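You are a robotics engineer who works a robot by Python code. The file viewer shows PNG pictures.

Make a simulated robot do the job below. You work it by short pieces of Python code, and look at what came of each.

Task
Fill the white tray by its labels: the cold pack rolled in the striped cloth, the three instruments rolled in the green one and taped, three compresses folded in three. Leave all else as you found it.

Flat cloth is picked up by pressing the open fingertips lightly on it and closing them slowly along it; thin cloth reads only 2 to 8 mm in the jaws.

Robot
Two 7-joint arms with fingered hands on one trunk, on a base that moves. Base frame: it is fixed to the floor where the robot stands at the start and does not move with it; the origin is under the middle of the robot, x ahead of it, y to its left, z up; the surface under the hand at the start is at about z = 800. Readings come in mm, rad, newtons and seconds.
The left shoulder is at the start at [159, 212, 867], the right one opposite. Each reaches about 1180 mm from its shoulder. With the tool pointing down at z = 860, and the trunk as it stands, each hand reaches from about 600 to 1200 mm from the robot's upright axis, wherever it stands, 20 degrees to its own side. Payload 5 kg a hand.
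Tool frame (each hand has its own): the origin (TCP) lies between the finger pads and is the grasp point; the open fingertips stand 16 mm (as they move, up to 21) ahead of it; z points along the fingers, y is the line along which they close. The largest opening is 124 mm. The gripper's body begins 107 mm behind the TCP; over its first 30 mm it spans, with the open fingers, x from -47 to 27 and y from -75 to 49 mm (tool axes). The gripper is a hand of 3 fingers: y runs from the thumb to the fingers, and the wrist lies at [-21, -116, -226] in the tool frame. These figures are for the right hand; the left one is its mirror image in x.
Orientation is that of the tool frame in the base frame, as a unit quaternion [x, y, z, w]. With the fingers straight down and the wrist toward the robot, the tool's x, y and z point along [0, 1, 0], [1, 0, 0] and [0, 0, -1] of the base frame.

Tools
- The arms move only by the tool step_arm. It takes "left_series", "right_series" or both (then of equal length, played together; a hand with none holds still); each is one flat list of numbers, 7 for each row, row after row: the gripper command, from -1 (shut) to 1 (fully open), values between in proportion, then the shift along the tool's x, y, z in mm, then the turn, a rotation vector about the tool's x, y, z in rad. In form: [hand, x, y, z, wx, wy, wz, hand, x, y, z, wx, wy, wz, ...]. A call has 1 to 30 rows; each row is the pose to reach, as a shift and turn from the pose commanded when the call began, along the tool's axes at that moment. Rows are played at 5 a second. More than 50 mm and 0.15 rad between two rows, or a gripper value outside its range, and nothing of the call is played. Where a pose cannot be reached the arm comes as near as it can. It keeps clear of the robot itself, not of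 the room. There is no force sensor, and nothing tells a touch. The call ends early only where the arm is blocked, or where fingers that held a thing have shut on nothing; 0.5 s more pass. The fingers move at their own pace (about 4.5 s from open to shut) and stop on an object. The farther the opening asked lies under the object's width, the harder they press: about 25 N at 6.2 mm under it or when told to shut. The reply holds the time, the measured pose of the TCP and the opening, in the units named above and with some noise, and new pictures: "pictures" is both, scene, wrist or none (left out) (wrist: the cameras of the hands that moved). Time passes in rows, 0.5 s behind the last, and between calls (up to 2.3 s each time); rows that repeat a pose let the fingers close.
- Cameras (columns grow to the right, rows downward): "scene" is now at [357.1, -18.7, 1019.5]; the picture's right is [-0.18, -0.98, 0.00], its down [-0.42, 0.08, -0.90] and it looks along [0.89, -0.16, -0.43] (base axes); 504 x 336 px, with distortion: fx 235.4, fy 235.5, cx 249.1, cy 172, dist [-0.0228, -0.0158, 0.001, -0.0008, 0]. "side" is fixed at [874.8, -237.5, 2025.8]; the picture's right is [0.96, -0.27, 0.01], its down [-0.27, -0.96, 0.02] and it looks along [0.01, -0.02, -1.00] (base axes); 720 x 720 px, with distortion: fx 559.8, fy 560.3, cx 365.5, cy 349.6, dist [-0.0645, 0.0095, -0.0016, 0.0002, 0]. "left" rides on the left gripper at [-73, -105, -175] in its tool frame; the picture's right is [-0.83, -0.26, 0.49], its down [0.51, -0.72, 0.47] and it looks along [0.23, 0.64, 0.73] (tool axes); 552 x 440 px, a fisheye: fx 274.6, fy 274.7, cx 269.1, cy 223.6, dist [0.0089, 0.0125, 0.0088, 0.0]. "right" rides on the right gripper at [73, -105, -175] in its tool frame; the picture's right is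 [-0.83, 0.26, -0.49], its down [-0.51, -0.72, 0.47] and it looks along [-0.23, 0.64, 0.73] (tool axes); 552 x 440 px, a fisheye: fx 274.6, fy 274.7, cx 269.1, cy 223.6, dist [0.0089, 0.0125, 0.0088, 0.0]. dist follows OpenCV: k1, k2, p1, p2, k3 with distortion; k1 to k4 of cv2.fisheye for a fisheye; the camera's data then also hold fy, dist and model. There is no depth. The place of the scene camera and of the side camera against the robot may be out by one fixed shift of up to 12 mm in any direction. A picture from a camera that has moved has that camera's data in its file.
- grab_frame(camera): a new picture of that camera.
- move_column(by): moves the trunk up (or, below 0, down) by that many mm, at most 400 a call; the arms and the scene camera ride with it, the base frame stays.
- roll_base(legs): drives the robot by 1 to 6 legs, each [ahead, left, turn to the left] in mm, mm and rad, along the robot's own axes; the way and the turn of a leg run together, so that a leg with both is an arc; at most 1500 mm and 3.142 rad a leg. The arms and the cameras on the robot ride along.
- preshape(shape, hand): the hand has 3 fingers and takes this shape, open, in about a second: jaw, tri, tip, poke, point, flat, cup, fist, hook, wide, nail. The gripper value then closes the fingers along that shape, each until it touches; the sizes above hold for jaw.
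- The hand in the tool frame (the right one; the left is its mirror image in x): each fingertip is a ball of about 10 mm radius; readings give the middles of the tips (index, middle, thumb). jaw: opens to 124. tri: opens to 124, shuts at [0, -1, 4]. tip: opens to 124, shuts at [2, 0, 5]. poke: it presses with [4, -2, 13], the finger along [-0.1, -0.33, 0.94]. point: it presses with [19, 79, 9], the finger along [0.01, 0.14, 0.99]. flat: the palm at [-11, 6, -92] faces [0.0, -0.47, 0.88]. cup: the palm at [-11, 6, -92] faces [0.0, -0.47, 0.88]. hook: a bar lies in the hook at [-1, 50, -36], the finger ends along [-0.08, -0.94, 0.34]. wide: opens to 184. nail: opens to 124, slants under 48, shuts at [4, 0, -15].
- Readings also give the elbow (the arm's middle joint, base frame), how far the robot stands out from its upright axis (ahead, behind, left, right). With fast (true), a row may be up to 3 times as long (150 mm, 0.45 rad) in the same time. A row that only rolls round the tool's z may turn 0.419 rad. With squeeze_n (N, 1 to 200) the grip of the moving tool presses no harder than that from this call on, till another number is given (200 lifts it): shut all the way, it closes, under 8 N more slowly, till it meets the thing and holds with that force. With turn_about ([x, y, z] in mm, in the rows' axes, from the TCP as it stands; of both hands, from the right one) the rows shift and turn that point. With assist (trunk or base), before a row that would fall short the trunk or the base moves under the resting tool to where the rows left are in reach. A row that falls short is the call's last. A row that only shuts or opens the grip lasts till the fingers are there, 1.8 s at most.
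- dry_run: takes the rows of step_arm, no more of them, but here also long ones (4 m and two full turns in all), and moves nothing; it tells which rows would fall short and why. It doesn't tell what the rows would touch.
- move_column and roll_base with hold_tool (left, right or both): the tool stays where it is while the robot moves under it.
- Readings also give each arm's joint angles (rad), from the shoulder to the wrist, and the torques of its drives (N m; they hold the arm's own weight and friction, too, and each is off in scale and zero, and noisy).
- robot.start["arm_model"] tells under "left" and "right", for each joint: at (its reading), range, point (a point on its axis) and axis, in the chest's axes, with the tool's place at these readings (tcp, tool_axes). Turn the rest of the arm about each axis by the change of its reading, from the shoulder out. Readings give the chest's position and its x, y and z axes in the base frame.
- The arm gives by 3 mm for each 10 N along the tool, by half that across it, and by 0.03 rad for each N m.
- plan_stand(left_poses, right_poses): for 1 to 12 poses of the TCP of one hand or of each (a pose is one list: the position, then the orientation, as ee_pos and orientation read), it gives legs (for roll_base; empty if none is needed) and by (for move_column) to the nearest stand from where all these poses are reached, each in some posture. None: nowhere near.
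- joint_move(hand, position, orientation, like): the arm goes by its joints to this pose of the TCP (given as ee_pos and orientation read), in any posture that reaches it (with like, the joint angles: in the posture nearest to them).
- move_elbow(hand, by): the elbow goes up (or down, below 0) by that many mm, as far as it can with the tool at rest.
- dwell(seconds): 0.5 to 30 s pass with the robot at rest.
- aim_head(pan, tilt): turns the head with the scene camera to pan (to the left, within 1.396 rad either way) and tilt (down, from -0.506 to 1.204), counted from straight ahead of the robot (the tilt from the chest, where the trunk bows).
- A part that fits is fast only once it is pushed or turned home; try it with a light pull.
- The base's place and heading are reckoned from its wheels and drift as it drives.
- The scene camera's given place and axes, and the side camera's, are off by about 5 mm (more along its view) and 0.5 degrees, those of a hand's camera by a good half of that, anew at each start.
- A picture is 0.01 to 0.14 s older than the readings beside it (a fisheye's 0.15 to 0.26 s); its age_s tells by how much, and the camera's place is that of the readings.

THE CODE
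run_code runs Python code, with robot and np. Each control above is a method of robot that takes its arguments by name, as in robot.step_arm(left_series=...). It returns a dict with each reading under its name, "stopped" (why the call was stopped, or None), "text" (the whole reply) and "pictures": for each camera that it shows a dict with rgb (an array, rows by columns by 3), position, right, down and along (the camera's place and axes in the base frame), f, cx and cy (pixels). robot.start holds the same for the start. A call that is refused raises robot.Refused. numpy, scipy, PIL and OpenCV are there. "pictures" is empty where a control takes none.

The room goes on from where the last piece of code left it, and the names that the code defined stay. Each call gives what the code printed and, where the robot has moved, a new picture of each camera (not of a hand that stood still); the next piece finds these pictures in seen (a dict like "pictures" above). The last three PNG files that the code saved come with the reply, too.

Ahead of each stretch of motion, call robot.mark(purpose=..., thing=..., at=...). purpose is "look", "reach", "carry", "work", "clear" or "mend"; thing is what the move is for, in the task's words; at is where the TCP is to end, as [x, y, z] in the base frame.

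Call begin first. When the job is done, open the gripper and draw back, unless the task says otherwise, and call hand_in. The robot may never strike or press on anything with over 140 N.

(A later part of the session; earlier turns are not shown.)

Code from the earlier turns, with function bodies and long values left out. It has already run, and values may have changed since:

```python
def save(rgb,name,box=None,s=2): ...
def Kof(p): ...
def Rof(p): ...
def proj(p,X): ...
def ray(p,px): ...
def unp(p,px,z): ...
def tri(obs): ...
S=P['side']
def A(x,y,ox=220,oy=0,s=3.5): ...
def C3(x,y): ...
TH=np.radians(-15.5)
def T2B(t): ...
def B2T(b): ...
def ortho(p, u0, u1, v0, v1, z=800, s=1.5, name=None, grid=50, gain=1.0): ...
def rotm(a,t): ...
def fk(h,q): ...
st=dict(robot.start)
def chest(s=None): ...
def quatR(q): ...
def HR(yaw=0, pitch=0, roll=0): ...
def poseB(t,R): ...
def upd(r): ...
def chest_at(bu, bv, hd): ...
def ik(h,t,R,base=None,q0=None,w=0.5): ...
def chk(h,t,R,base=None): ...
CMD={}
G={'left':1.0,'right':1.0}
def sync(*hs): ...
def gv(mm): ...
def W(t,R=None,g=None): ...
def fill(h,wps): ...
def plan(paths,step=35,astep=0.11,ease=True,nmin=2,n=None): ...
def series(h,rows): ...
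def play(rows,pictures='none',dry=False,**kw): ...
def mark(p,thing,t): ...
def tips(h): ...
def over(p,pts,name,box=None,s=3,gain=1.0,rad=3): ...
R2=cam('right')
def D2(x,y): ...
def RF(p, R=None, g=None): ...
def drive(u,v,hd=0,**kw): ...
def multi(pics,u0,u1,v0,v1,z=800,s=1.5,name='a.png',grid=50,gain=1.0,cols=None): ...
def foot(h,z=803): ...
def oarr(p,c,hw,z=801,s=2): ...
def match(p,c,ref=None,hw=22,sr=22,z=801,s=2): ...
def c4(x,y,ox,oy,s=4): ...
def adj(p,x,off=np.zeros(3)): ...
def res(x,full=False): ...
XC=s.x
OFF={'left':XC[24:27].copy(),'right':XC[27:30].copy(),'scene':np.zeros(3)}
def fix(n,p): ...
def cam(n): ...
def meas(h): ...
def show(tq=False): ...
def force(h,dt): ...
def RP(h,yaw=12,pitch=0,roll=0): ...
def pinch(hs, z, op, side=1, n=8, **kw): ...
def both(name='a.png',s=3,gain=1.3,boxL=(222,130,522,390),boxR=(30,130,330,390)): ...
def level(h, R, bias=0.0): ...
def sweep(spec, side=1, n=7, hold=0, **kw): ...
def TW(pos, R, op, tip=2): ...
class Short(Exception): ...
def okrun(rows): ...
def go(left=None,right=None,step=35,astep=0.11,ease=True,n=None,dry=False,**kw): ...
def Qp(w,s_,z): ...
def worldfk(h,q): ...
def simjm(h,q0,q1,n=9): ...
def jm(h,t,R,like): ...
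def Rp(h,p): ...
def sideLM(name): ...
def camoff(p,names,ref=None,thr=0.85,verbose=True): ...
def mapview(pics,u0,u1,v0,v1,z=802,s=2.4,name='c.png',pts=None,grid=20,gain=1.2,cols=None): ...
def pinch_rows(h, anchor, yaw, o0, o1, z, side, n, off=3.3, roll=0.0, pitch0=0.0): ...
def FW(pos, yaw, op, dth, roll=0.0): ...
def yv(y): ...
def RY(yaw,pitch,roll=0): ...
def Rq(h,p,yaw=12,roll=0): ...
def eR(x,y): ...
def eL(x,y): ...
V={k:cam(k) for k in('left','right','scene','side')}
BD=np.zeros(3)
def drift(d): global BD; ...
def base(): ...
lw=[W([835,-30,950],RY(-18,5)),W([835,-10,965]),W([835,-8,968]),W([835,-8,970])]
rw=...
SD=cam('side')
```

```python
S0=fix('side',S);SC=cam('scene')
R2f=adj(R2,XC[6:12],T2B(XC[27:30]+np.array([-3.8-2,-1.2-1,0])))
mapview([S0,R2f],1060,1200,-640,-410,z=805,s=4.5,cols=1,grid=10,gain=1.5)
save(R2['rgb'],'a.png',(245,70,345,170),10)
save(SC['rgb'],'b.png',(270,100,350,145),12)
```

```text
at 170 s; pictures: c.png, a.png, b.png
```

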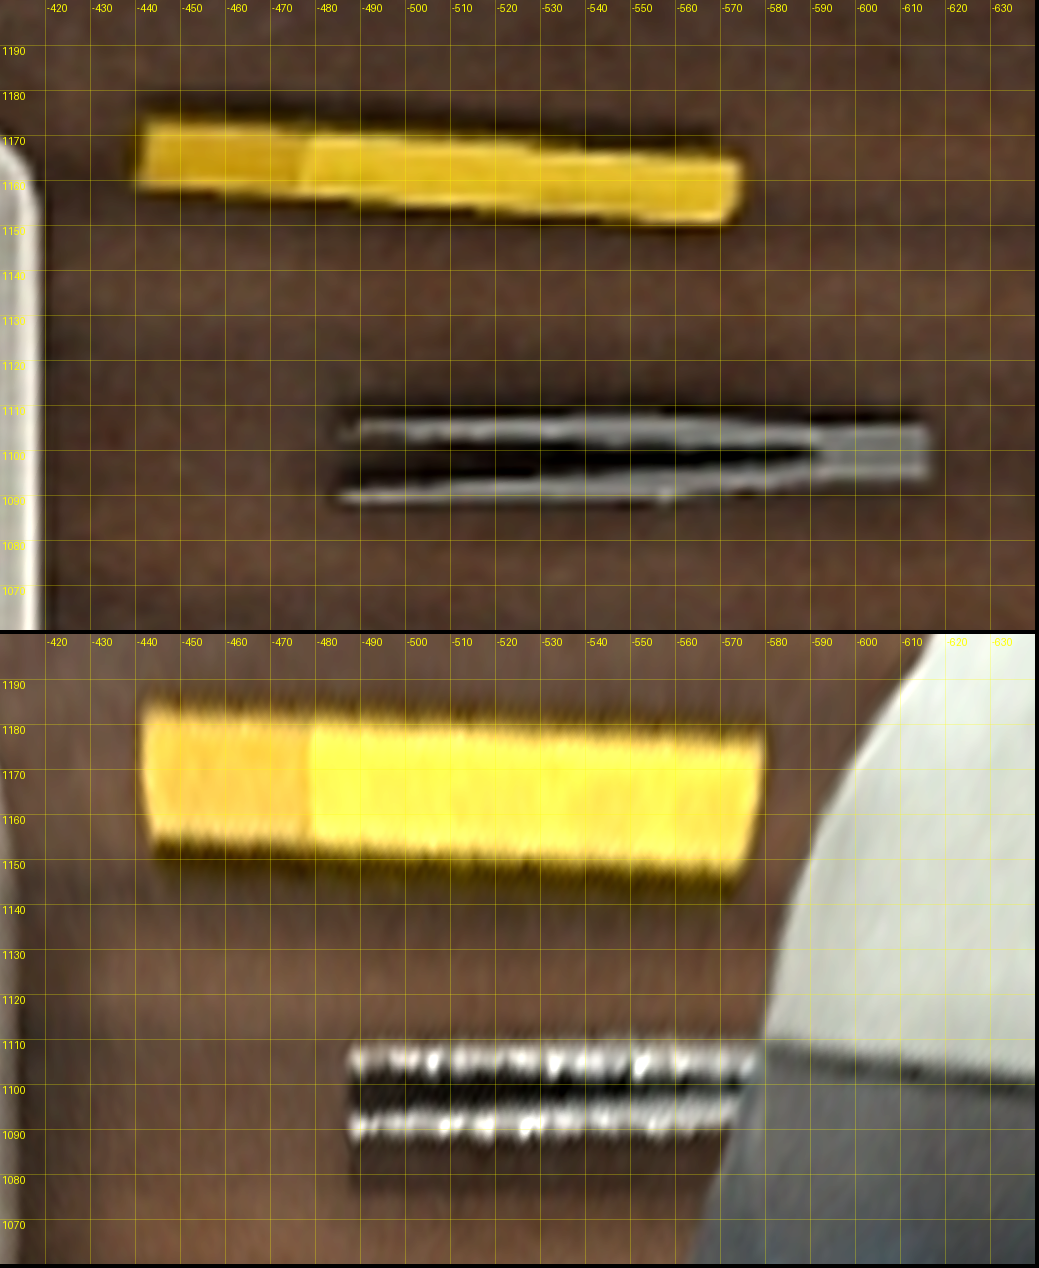

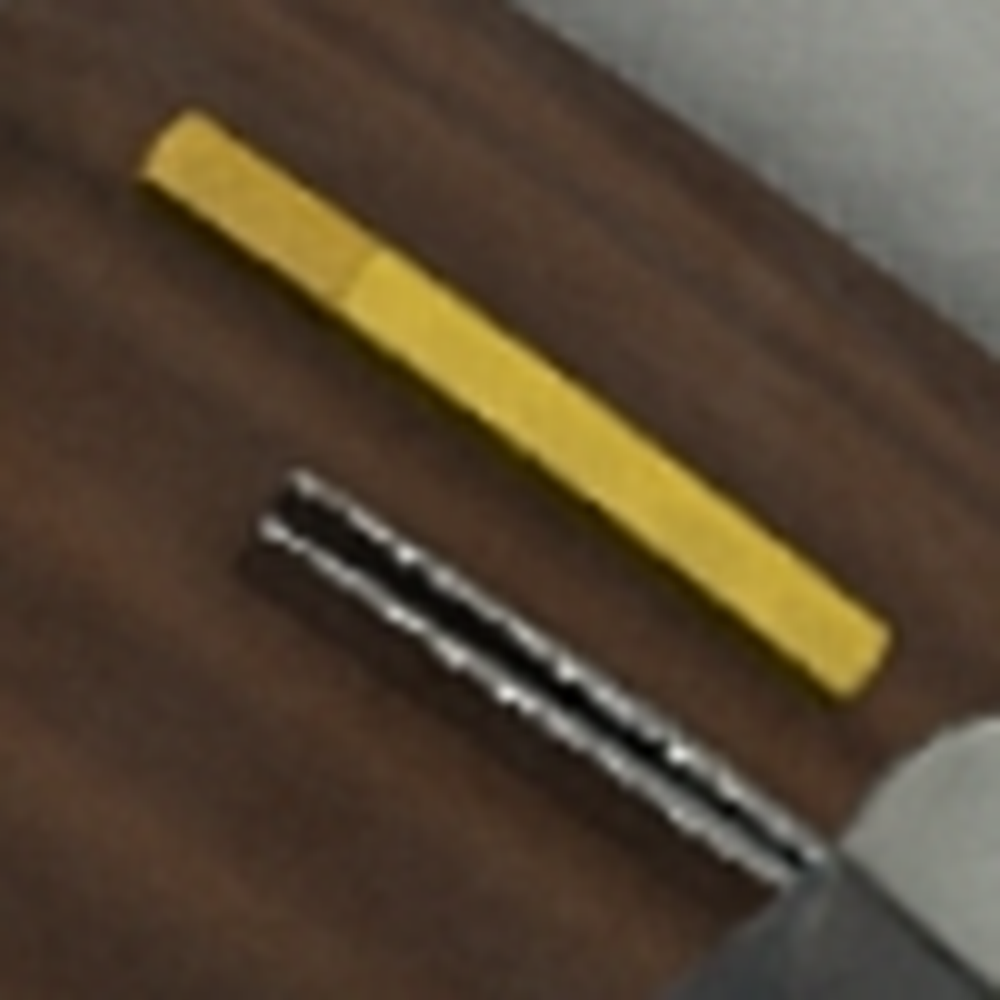

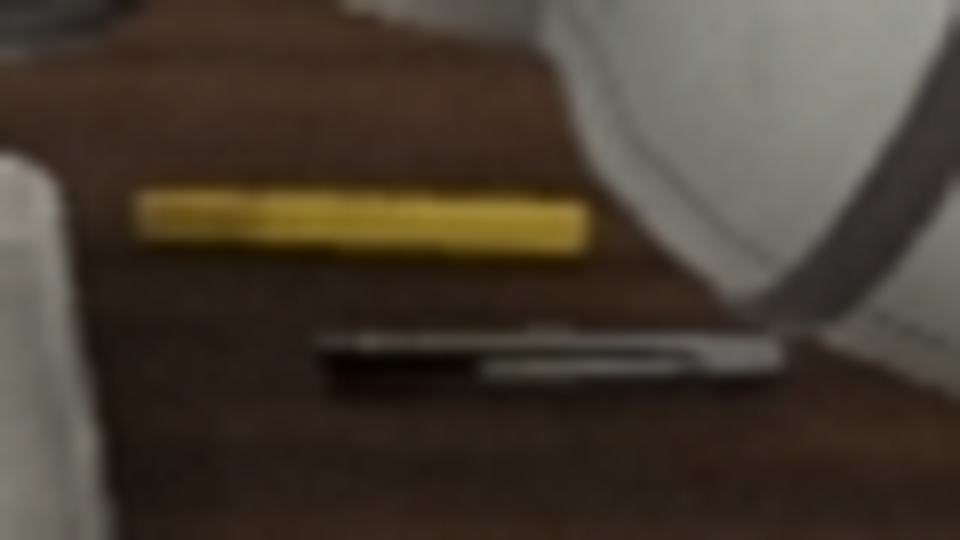

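```python
mark('reach','tweezers',[1098,-560,812])
r=upd(robot.preshape(shape='nail',hand='right'));G['right']=1.0;sync('right');show()
r=go(right=[W([1040,-480,900],HR(0.5),gv(70)),W([1096,-558,850],HR(0.8),gv(30))],n=16);show();print(tips('right'))
R8=cam('right');print(camoff(R8,['t_cmp','t_cmp2','p2','p3'],thr=0.8))
over(R8,foot('right',800),'a.png',box=(170,150,370,350),s=5,gain=1.4)
mapview([R8],1060,1200,-640,-410,z=805,s=4.5,cols=1,grid=10,gain=1.5,pts=tips('right'))
```

```text
left [834.8  -7.2 970. ] cmd-err [-0.2  0.8  0. ] open 38.8 tips [[-9.3, 28.9, 5.3], [15.5, 30.0, 5.0], [-0.1, -30.3, 3.8]] 
right [ 959.6 -329.5  915.9] cmd-err [0. 0. 0.] open 111.3 tips [[0.6, 68.6, 3.8], [-13.0, -4.0, -53.7], [0.7, -70.5, 4.1]] 
t 170.6 base [ 222.5 -300.5   -0.2] stopped None
left [834.7  -7.2 970. ] cmd-err [-0.3  0.8  0. ] open 38.8 tips [[-9.3, 28.9, 5.3], [15.5, 30.0, 5.0], [-0.1, -30.3, 3.8]] 
right [1096.2 -557.9  849.1] cmd-err [ 0.2  0.1 -0.9] open 34.6 tips [[3.8, 25.8, -14.6], [-13.4, -3.6, -55.2], [2.1, -26.8, -16.0]] 
t 174.7 base [ 222.4 -300.5   -0.2] stopped None
[[1122.  -553.8  863.7]
 [1092.9 -571.3  904.4]
 [1069.4 -556.   865.2]]
[]
None
at 175 s; pictures: scene, right, side, a.png, c.png
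```

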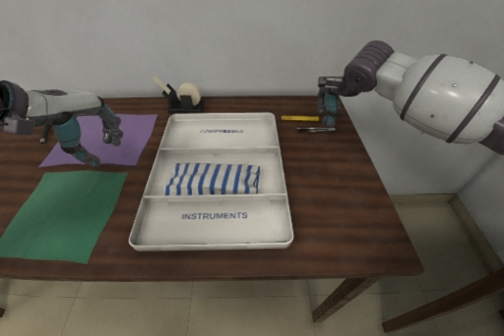

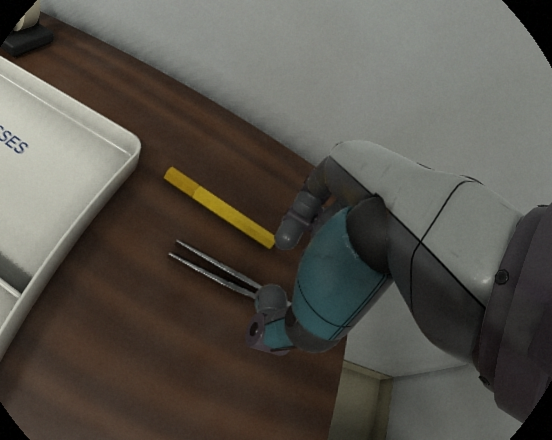

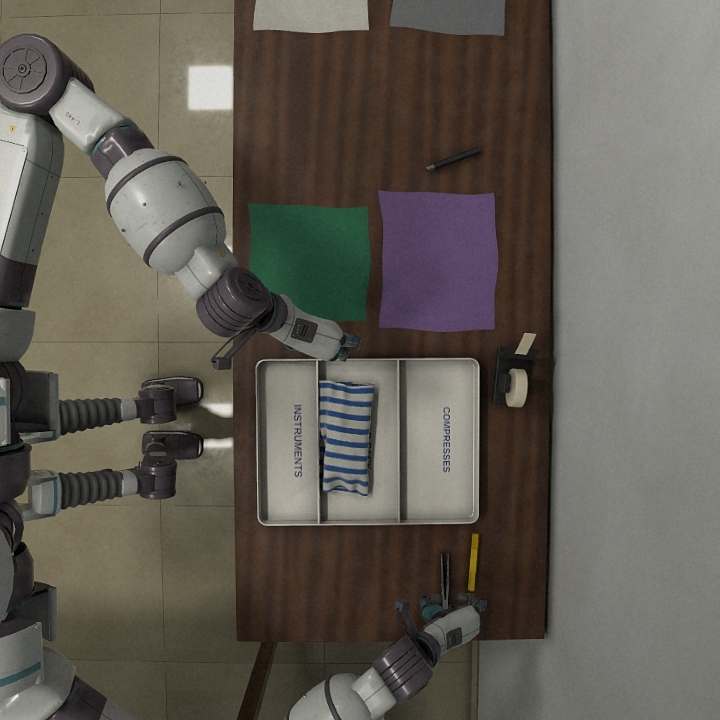

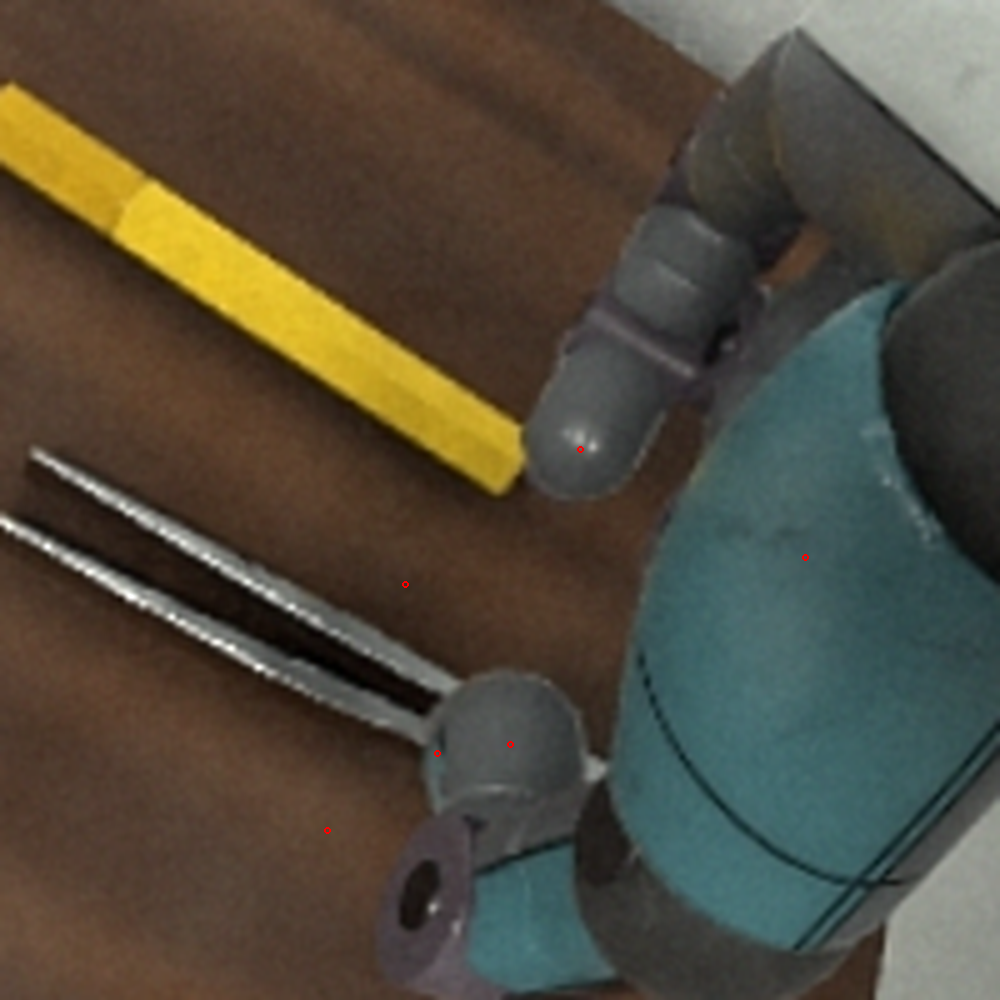

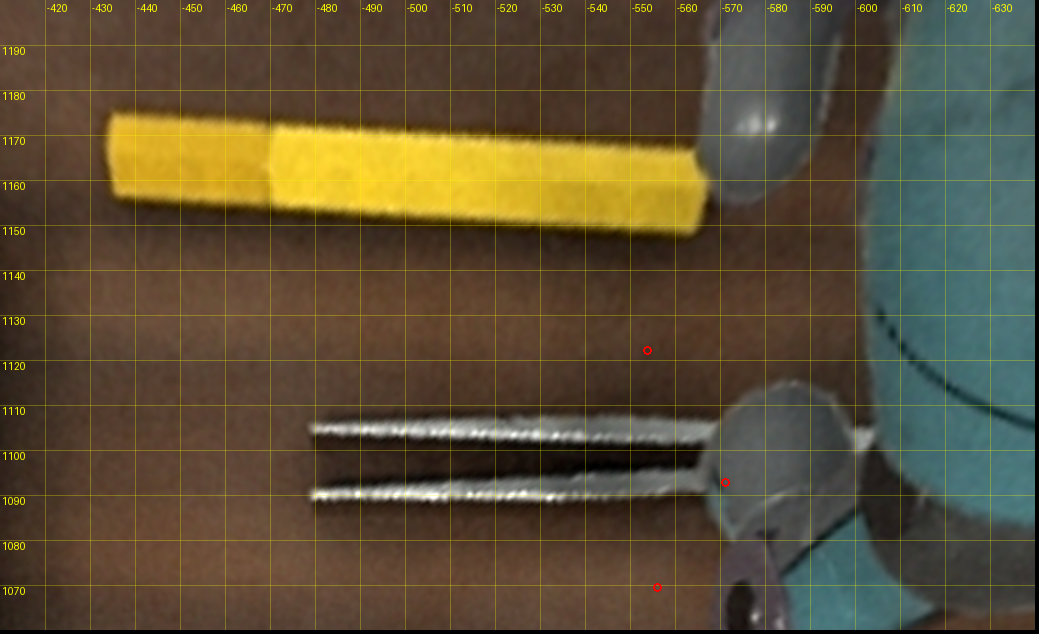

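```python
mark('reach','tweezers',[1097,-555,794])
r=go(right=[W([1097,-555,815],None,gv(28)),W([1097,-555,795],None,gv(28))],step=12);show(True);print(tips('right'))
R8=cam('right');over(R8,tips('right')[[0,2]],'a.png',box=(150,150,350,380),s=4,gain=1.4)
```

```text
left [834.7  -7.2 970. ] cmd-err [-0.3  0.8  0. ] open 38.8 tips [[-9.3, 28.9, 5.3], [15.5, 30.0, 5.0], [-0.1, -30.3, 3.8]] tq [20.83, -0.85, 15.14, 0.18, -0.61, 1.13, -0.06]
right [1096.9 -554.5  795. ] cmd-err [-0.1  0.5  0. ] open 28.5 tips [[3.7, 24.2, -15.0], [-12.3, -3.8, -56.3], [3.2, -25.1, -16.6]] tq [38.26, 8.54, 19.65, 3.44, -0.52, 0.67, -0.21]
t 176.4 base [ 222.5 -300.5   -0.2] stopped None
[[1121.1 -550.5  809.9]
 [1093.5 -566.7  851.4]
 [1071.9 -551.5  811.7]]
at 176 s; pictures: scene, right, side, a.png
```

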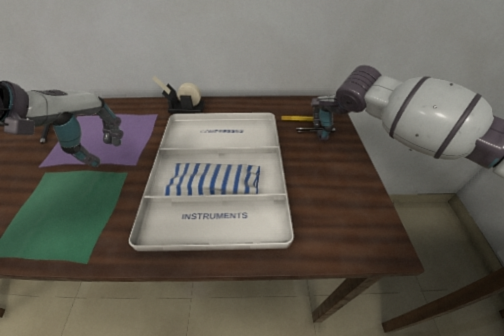

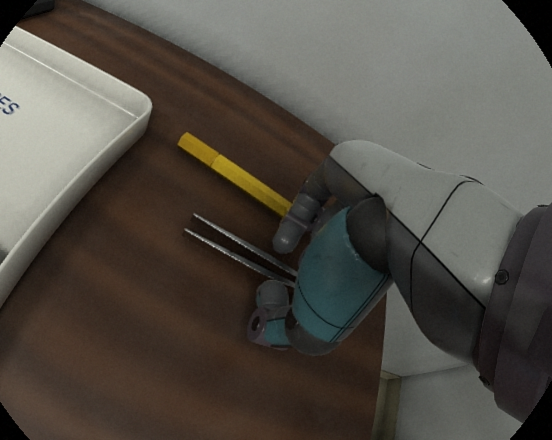

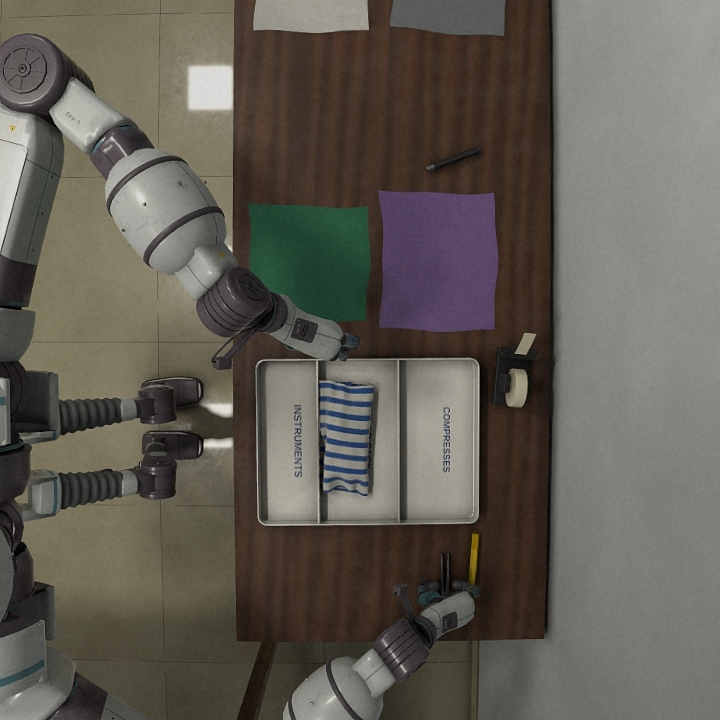

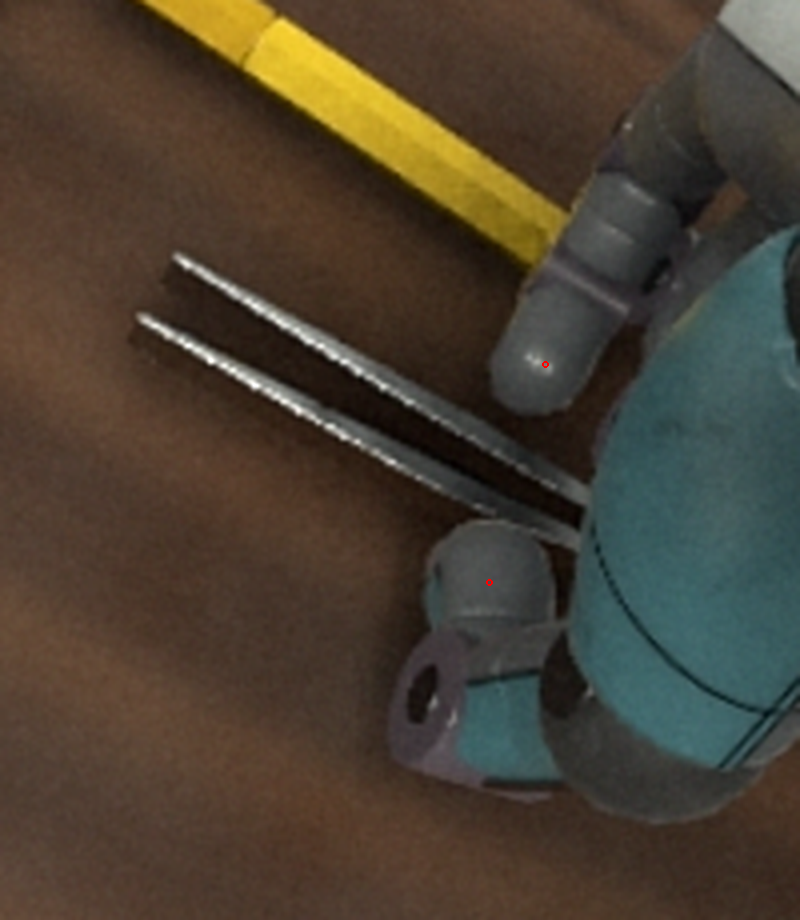

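```python
r=go(right=[W([1097,-555,792],HR(0.8,1.5))],n=2);show();print(tips('right'))
r=go(right=[W([1097,-555,792],None,-1)],n=1,squeeze_n=5);show();print(tips('right'))
mark('carry','tweezers',[960,-560,940])
r=go(right=[W([1097,-555,824])],n=4,ease=False);show()
R8=cam('right');over(R8,tips('right')[[0,2]],'a.png',box=(150,150,380,380),s=4,gain=1.4)
```

```text
left [834.4  -7.  970.1] cmd-err [-0.6  1.   0.1] open 38.8 tips [[-9.3, 28.9, 5.3], [15.5, 30.0, 5.0], [-0.1, -30.3, 3.8]] 
right [1096.7 -554.3  794.3] cmd-err [-0.3  0.7  2.3] open 28.9 tips [[3.7, 24.2, -15.0], [-12.3, -3.8, -56.3], [3.7, -25.4, -17.0]] 
t 177.2 base [ 222.5 -300.5   -0.2] stopped None
[[1120.4 -550.3  810. ]
 [1091.5 -566.7  850.5]
 [1070.8 -551.   810.6]]
left [834.5  -7.1 970.2] cmd-err [-0.5  0.9  0.2] open 38.8 tips [[-9.3, 28.9, 5.3], [15.5, 30.0, 5.0], [-0.1, -30.3, 3.8]] 
right [1096.8 -554.5  793.8] cmd-err [-0.2  0.5  1.8] open 12.9 tips [[5.8, 14.5, -15.3], [-13.5, -3.8, -63.6], [2.5, -19.4, -17.6]] 
t 178.9 base [ 222.4 -300.5   -0.2] stopped None
[[1110.8 -548.4  809.5]
 [1091.7 -568.   857.3]
 [1077.  -552.3  811. ]]
left [834.7  -7.1 970. ] cmd-err [-0.3  0.9  0. ] open 38.8 tips [[-9.3, 28.9, 5.3], [15.5, 30.0, 5.0], [-0.1, -30.3, 3.8]] 
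right [1096.2 -554.6  823.7] cmd-err [-0.8  0.4 -0.3] open 11.8 tips [[4.8, 15.4, -13.8], [-13.5, -4.3, -68.6], [3.0, -19.1, -16.1]] 
t 180.2 base [ 222.4 -300.5   -0.2] stopped None
at 180 s; pictures: scene, right, side, a.png
```

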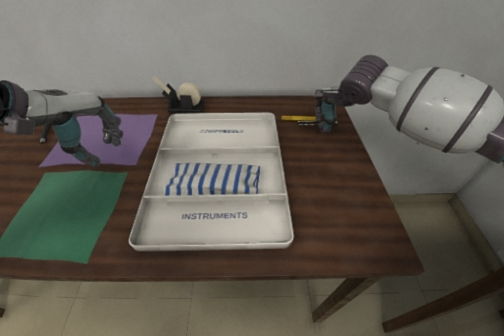

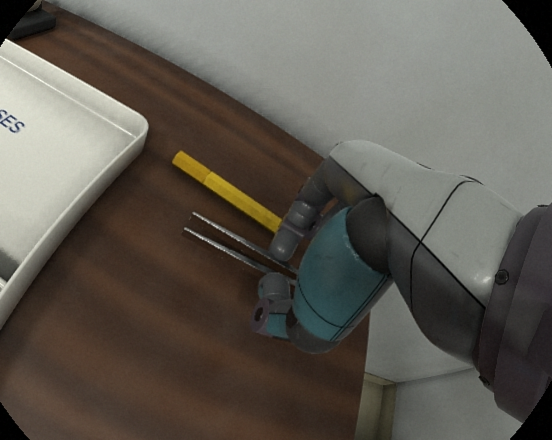

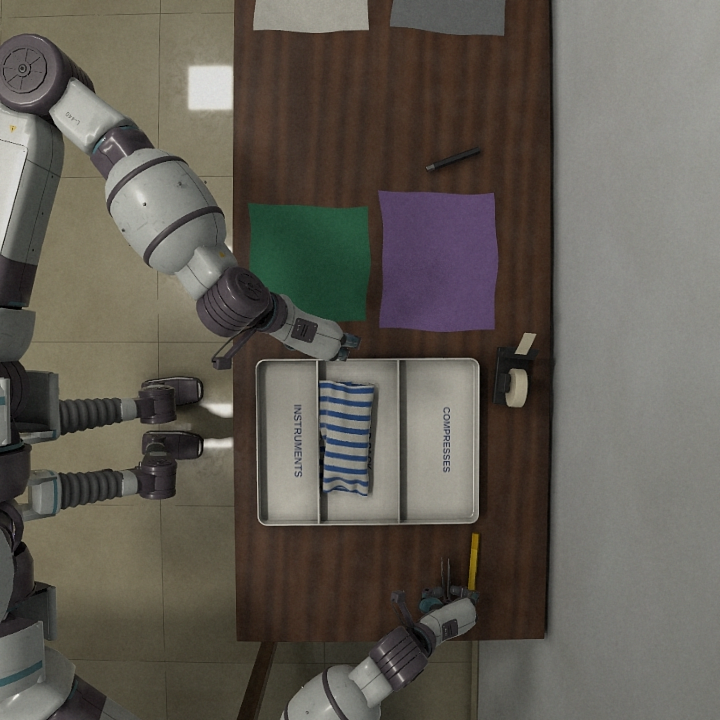

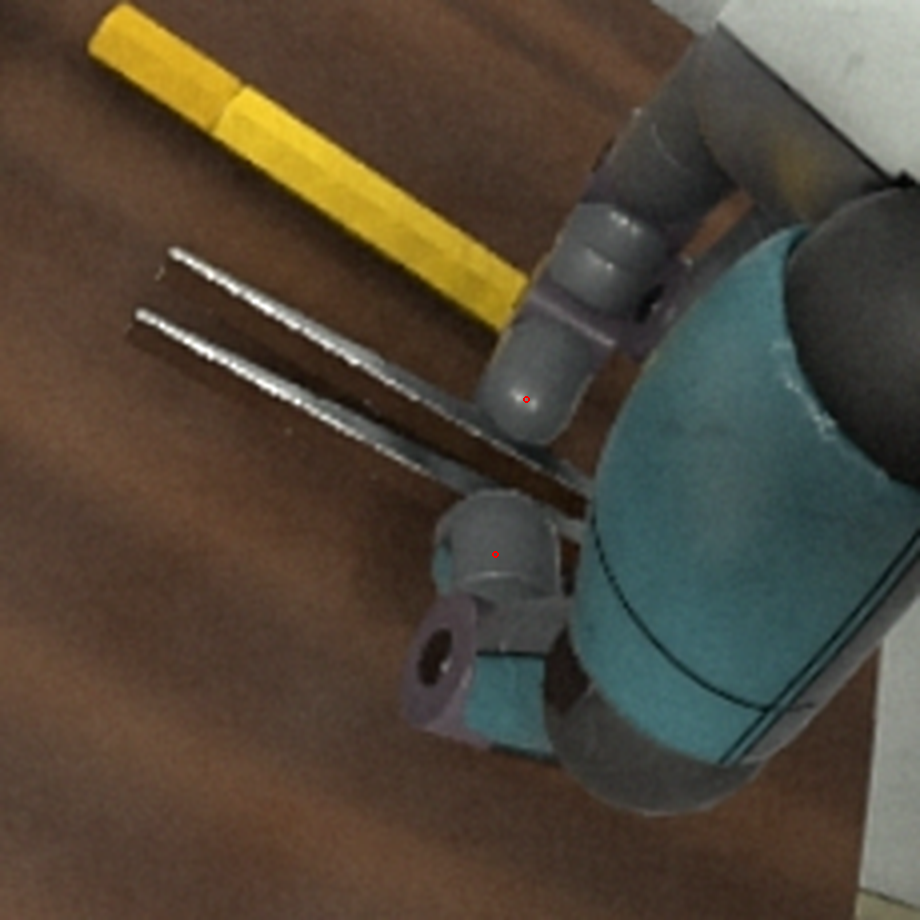

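```python
mark('reach','yellow instrument',[1161,-504,795])
r=upd(robot.preshape(shape='nail',hand='left'));G['left']=1.0;sync('left')
rw=[W([1070,-570,880]),W([930,-610,930]),W([860,-620,935])]
lw=[W([900,-110,965],HR(-16,3),gv(100)),W([1080,-390,930],HR(-8,2),gv(55)),W([1160,-503,850],HR(-3.5,1.5),gv(25))]
r=go(right=rw,left=lw,step=32);show();print(tips('left'))
L8=cam('left')
over(L8,foot('left',800)[[0,2,3,5]],'a.png',box=(182,150,412,380),s=4,gain=1.4)
mapview([L8],1120,1200,-600,-410,z=805,s=4.5,cols=1,grid=10,gain=1.5,pts=tips('left')[[0,2]])
```

```text
left [1159.4 -503.1  850.7] cmd-err [-0.6 -0.1  0.7] open 28.1 tips [[-5.5, 21.7, -16.4], [13.8, -4.6, -55.1], [-3.7, -25.2, -17.0]] 
right [ 860.3 -619.9  934.9] cmd-err [ 0.3  0.1 -0.1] open 11.8 tips [[4.8, 15.4, -13.8], [-13.5, -4.3, -68.6], [3.0, -19.1, -16.1]] 
t 185.8 base [ 222.4 -300.5   -0.2] stopped None
[[1180.3 -509.9  867.6]
 [1154.4 -488.9  905.7]
 [1133.6 -505.2  867.1]]
at 186 s; pictures: scene, right, left, side, a.png, c.png
```

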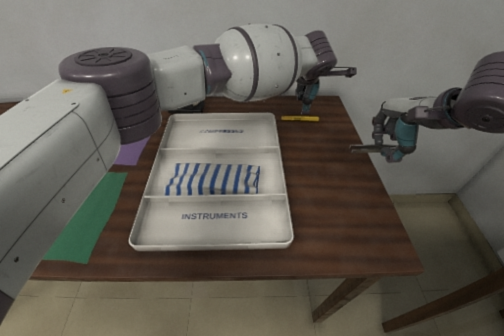

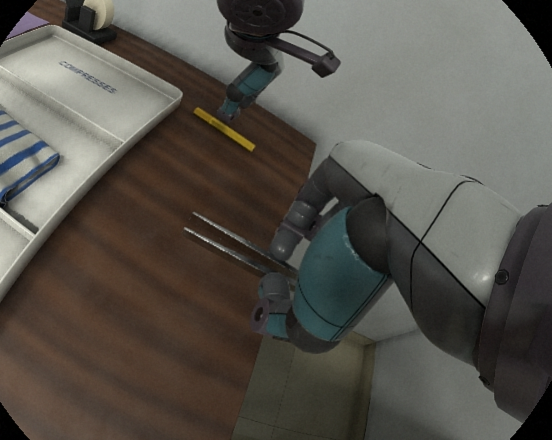

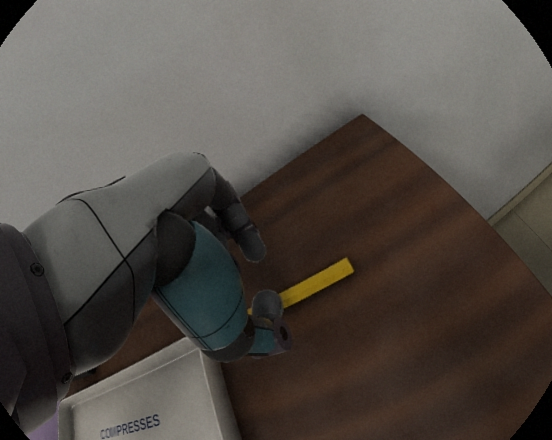

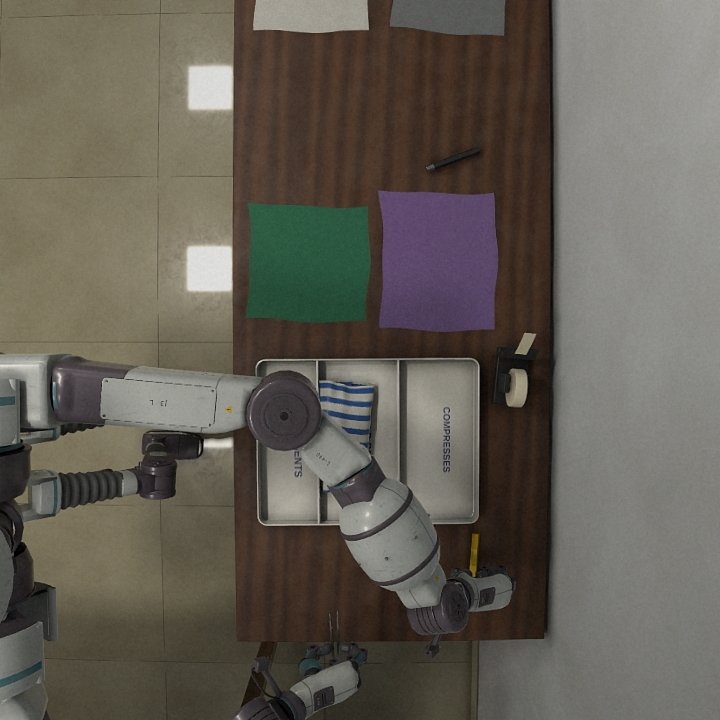

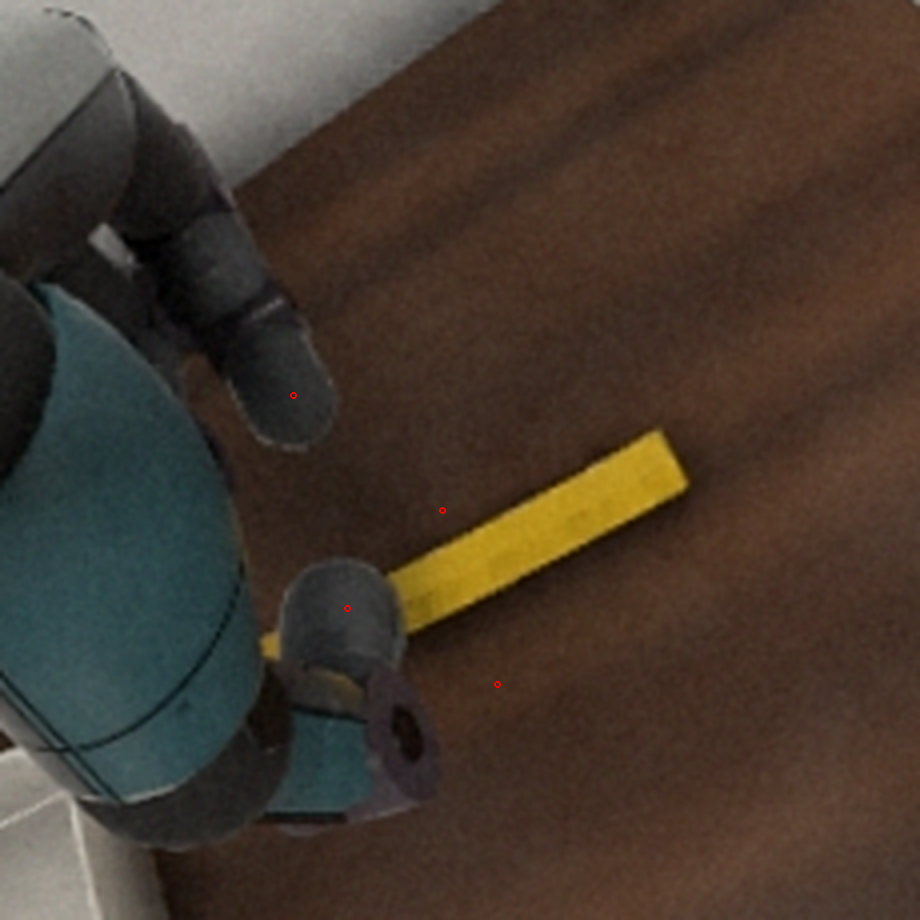

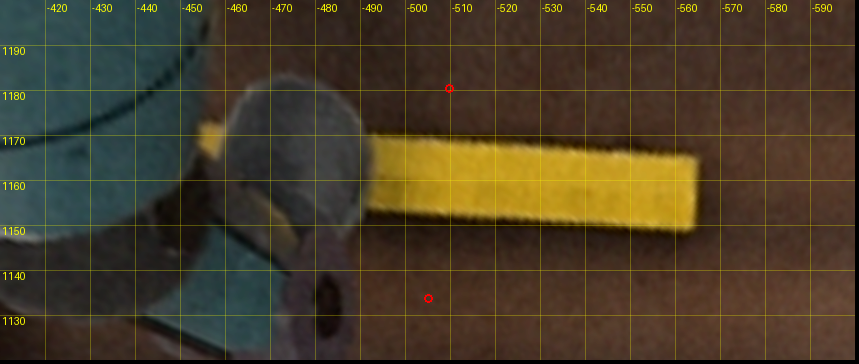

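```python
import inspect
show()
```

```text
left [1159.4 -503.1  850.7] cmd-err [-0.6 -0.1  0.7] open 28.1 tips [[-5.5, 21.7, -16.4], [13.8, -4.6, -55.1], [-3.7, -25.2, -17.0]] 
right [ 860.3 -619.9  934.9] cmd-err [ 0.3  0.1 -0.1] open 11.8 tips [[4.8, 15.4, -13.8], [-13.5, -4.3, -68.6], [3.0, -19.1, -16.1]] 
t 185.8 base [ 222.4 -300.5   -0.2] stopped None
at 186 s; pictures: none, as the robot has not moved
```

```python
L=cam('left');Sd=cam('side');Sc=cam('scene')
save(Sd['rgb'],'a.png',(0,0,720,720),1.6)
tp=tips('left');print(tp)
mapview([L,Sd],1090,1240,-600,-400,z=806,s=3,name='c.png',pts=[tp[0],tp[2]])
save(L['rgb'],'b.png',(0,0,552,440),2)
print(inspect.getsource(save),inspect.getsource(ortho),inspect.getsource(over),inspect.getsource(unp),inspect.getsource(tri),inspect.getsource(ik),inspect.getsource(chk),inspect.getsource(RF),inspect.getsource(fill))
```

```text
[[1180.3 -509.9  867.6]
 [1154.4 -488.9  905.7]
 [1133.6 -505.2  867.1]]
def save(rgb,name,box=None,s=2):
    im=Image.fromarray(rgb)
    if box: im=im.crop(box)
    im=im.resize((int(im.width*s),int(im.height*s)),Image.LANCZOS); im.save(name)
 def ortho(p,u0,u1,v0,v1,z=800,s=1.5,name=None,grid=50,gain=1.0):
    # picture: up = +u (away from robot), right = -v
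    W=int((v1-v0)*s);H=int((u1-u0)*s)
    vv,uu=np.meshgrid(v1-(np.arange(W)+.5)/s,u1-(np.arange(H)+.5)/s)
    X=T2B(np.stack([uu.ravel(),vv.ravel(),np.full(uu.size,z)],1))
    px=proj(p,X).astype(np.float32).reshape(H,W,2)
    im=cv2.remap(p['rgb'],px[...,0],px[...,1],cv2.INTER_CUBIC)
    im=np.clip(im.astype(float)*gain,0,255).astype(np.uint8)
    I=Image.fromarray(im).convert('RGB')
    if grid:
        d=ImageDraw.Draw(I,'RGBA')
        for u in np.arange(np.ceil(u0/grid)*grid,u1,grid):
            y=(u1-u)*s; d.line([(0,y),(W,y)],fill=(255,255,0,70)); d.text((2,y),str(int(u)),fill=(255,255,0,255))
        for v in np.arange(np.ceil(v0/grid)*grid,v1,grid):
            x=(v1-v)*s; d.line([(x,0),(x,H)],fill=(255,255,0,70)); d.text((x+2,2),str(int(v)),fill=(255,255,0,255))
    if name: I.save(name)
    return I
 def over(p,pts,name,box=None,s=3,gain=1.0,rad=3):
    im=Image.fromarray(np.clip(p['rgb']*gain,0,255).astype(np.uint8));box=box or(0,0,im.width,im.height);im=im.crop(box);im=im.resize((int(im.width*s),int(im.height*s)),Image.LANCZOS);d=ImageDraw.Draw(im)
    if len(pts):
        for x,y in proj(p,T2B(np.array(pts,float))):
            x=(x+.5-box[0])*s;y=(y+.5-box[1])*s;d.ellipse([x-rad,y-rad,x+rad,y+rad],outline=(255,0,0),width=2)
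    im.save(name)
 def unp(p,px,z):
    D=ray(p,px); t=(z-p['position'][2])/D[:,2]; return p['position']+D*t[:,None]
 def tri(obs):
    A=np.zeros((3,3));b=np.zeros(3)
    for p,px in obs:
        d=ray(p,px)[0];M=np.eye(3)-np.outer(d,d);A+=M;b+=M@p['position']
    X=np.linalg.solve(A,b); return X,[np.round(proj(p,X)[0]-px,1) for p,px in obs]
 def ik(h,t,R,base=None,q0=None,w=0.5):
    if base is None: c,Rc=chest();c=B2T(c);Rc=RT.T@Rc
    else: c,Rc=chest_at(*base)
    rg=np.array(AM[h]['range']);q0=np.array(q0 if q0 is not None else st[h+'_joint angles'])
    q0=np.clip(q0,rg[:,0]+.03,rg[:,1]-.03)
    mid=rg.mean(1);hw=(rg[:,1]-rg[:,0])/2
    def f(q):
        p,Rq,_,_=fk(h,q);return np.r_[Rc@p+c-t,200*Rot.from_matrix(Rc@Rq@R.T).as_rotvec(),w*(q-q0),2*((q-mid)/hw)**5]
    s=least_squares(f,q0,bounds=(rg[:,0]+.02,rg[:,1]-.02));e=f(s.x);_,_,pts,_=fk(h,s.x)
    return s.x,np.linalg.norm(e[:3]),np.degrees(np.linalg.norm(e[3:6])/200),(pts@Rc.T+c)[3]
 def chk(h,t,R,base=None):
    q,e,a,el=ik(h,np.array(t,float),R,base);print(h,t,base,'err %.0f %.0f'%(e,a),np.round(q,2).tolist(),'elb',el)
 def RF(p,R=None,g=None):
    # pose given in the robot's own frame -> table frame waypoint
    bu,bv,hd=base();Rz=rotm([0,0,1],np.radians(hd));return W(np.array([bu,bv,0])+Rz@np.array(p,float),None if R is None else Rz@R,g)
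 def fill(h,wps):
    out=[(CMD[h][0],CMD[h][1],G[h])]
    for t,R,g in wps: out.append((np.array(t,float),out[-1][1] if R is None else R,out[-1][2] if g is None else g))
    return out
at 186 s; pictures: a.png, c.png, b.png
```

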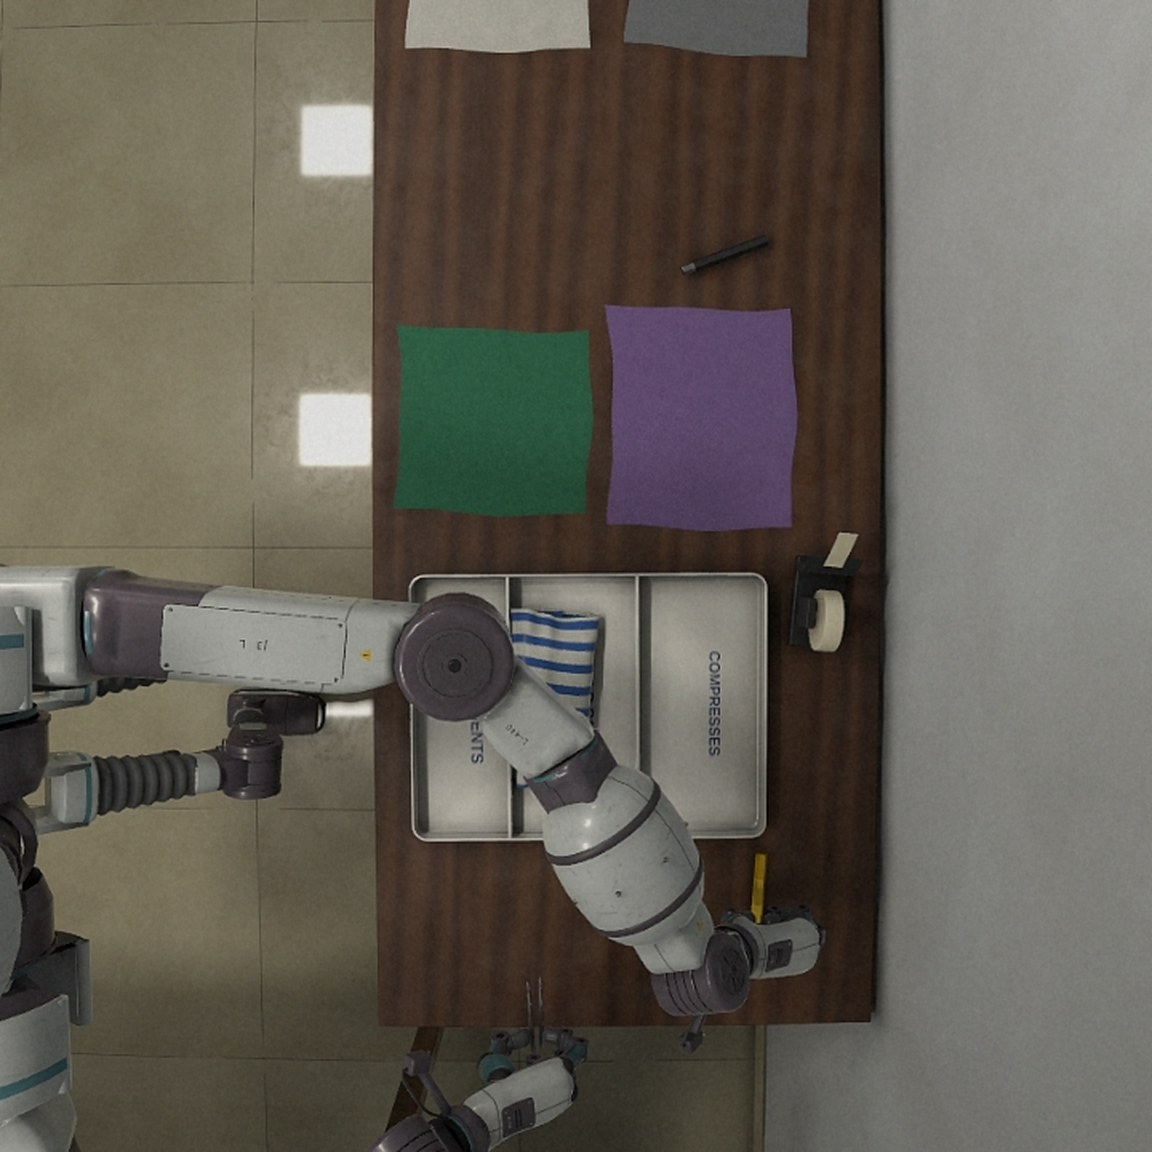

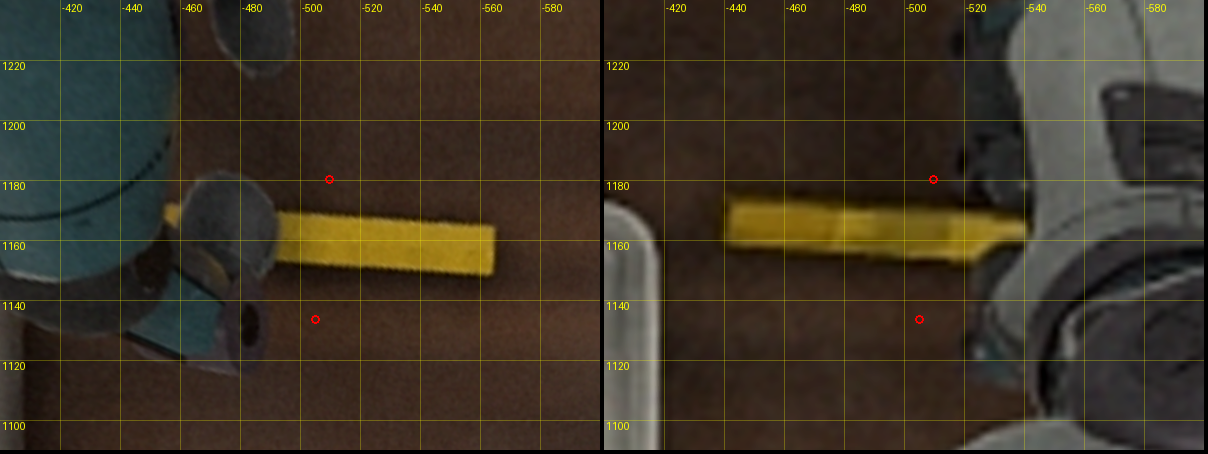

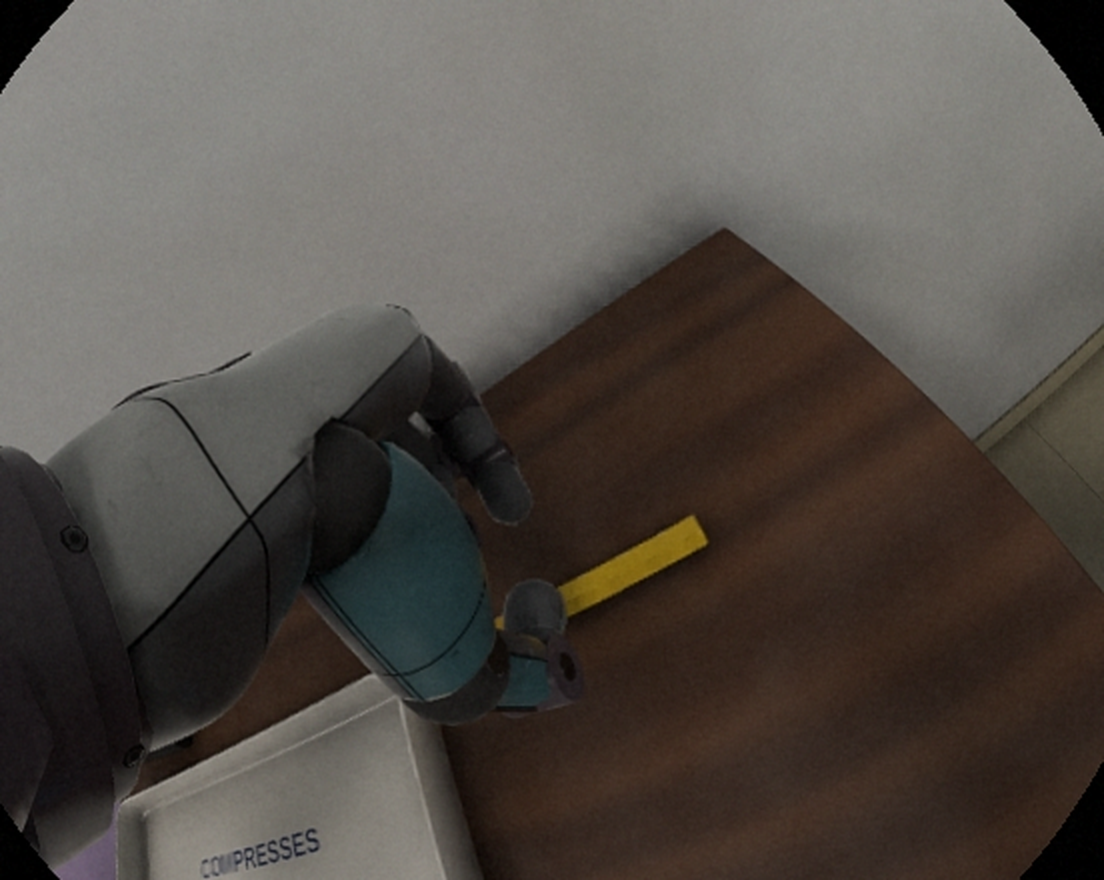

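```python
p=np.array([1163.5,-497.,792.5]);mark('reach','instrument (yellow stick)',p)
go(left=[W(p+[0,0,25]),W(p)],step=16);show()
go(left=[W(p,None,-1)],n=1,squeeze_n=5);show()
```

```text
left [1162.7 -496.9  794.5] cmd-err [-0.8  0.1  2. ] open 25.8 tips [[-4.6, 23.3, -14.9], [12.6, -3.5, -55.8], [-2.8, -22.7, -17.1]] 
right [ 860.1 -619.7  935.1] cmd-err [0.1 0.3 0.1] open 11.8 tips [[4.8, 15.4, -13.8], [-13.5, -4.3, -68.6], [3.0, -19.1, -16.1]] 
t 187.4 base [ 222.5 -300.5   -0.2] stopped None
left [1162.3 -497.   794.2] cmd-err [-1.2 -0.   1.7] open 11.4 tips [[-5.5, 13.5, -14.8], [12.9, -4.2, -64.6], [-2.9, -17.2, -17.8]] 
right [ 859.8 -619.7  935.3] cmd-err [-0.2  0.3  0.3] open 11.8 tips [[4.8, 15.4, -13.8], [-13.5, -4.3, -68.6], [3.0, -19.1, -16.1]] 
t 189.1 base [ 222.4 -300.5   -0.2] stopped None
at 189 s; pictures: scene, left, side
```

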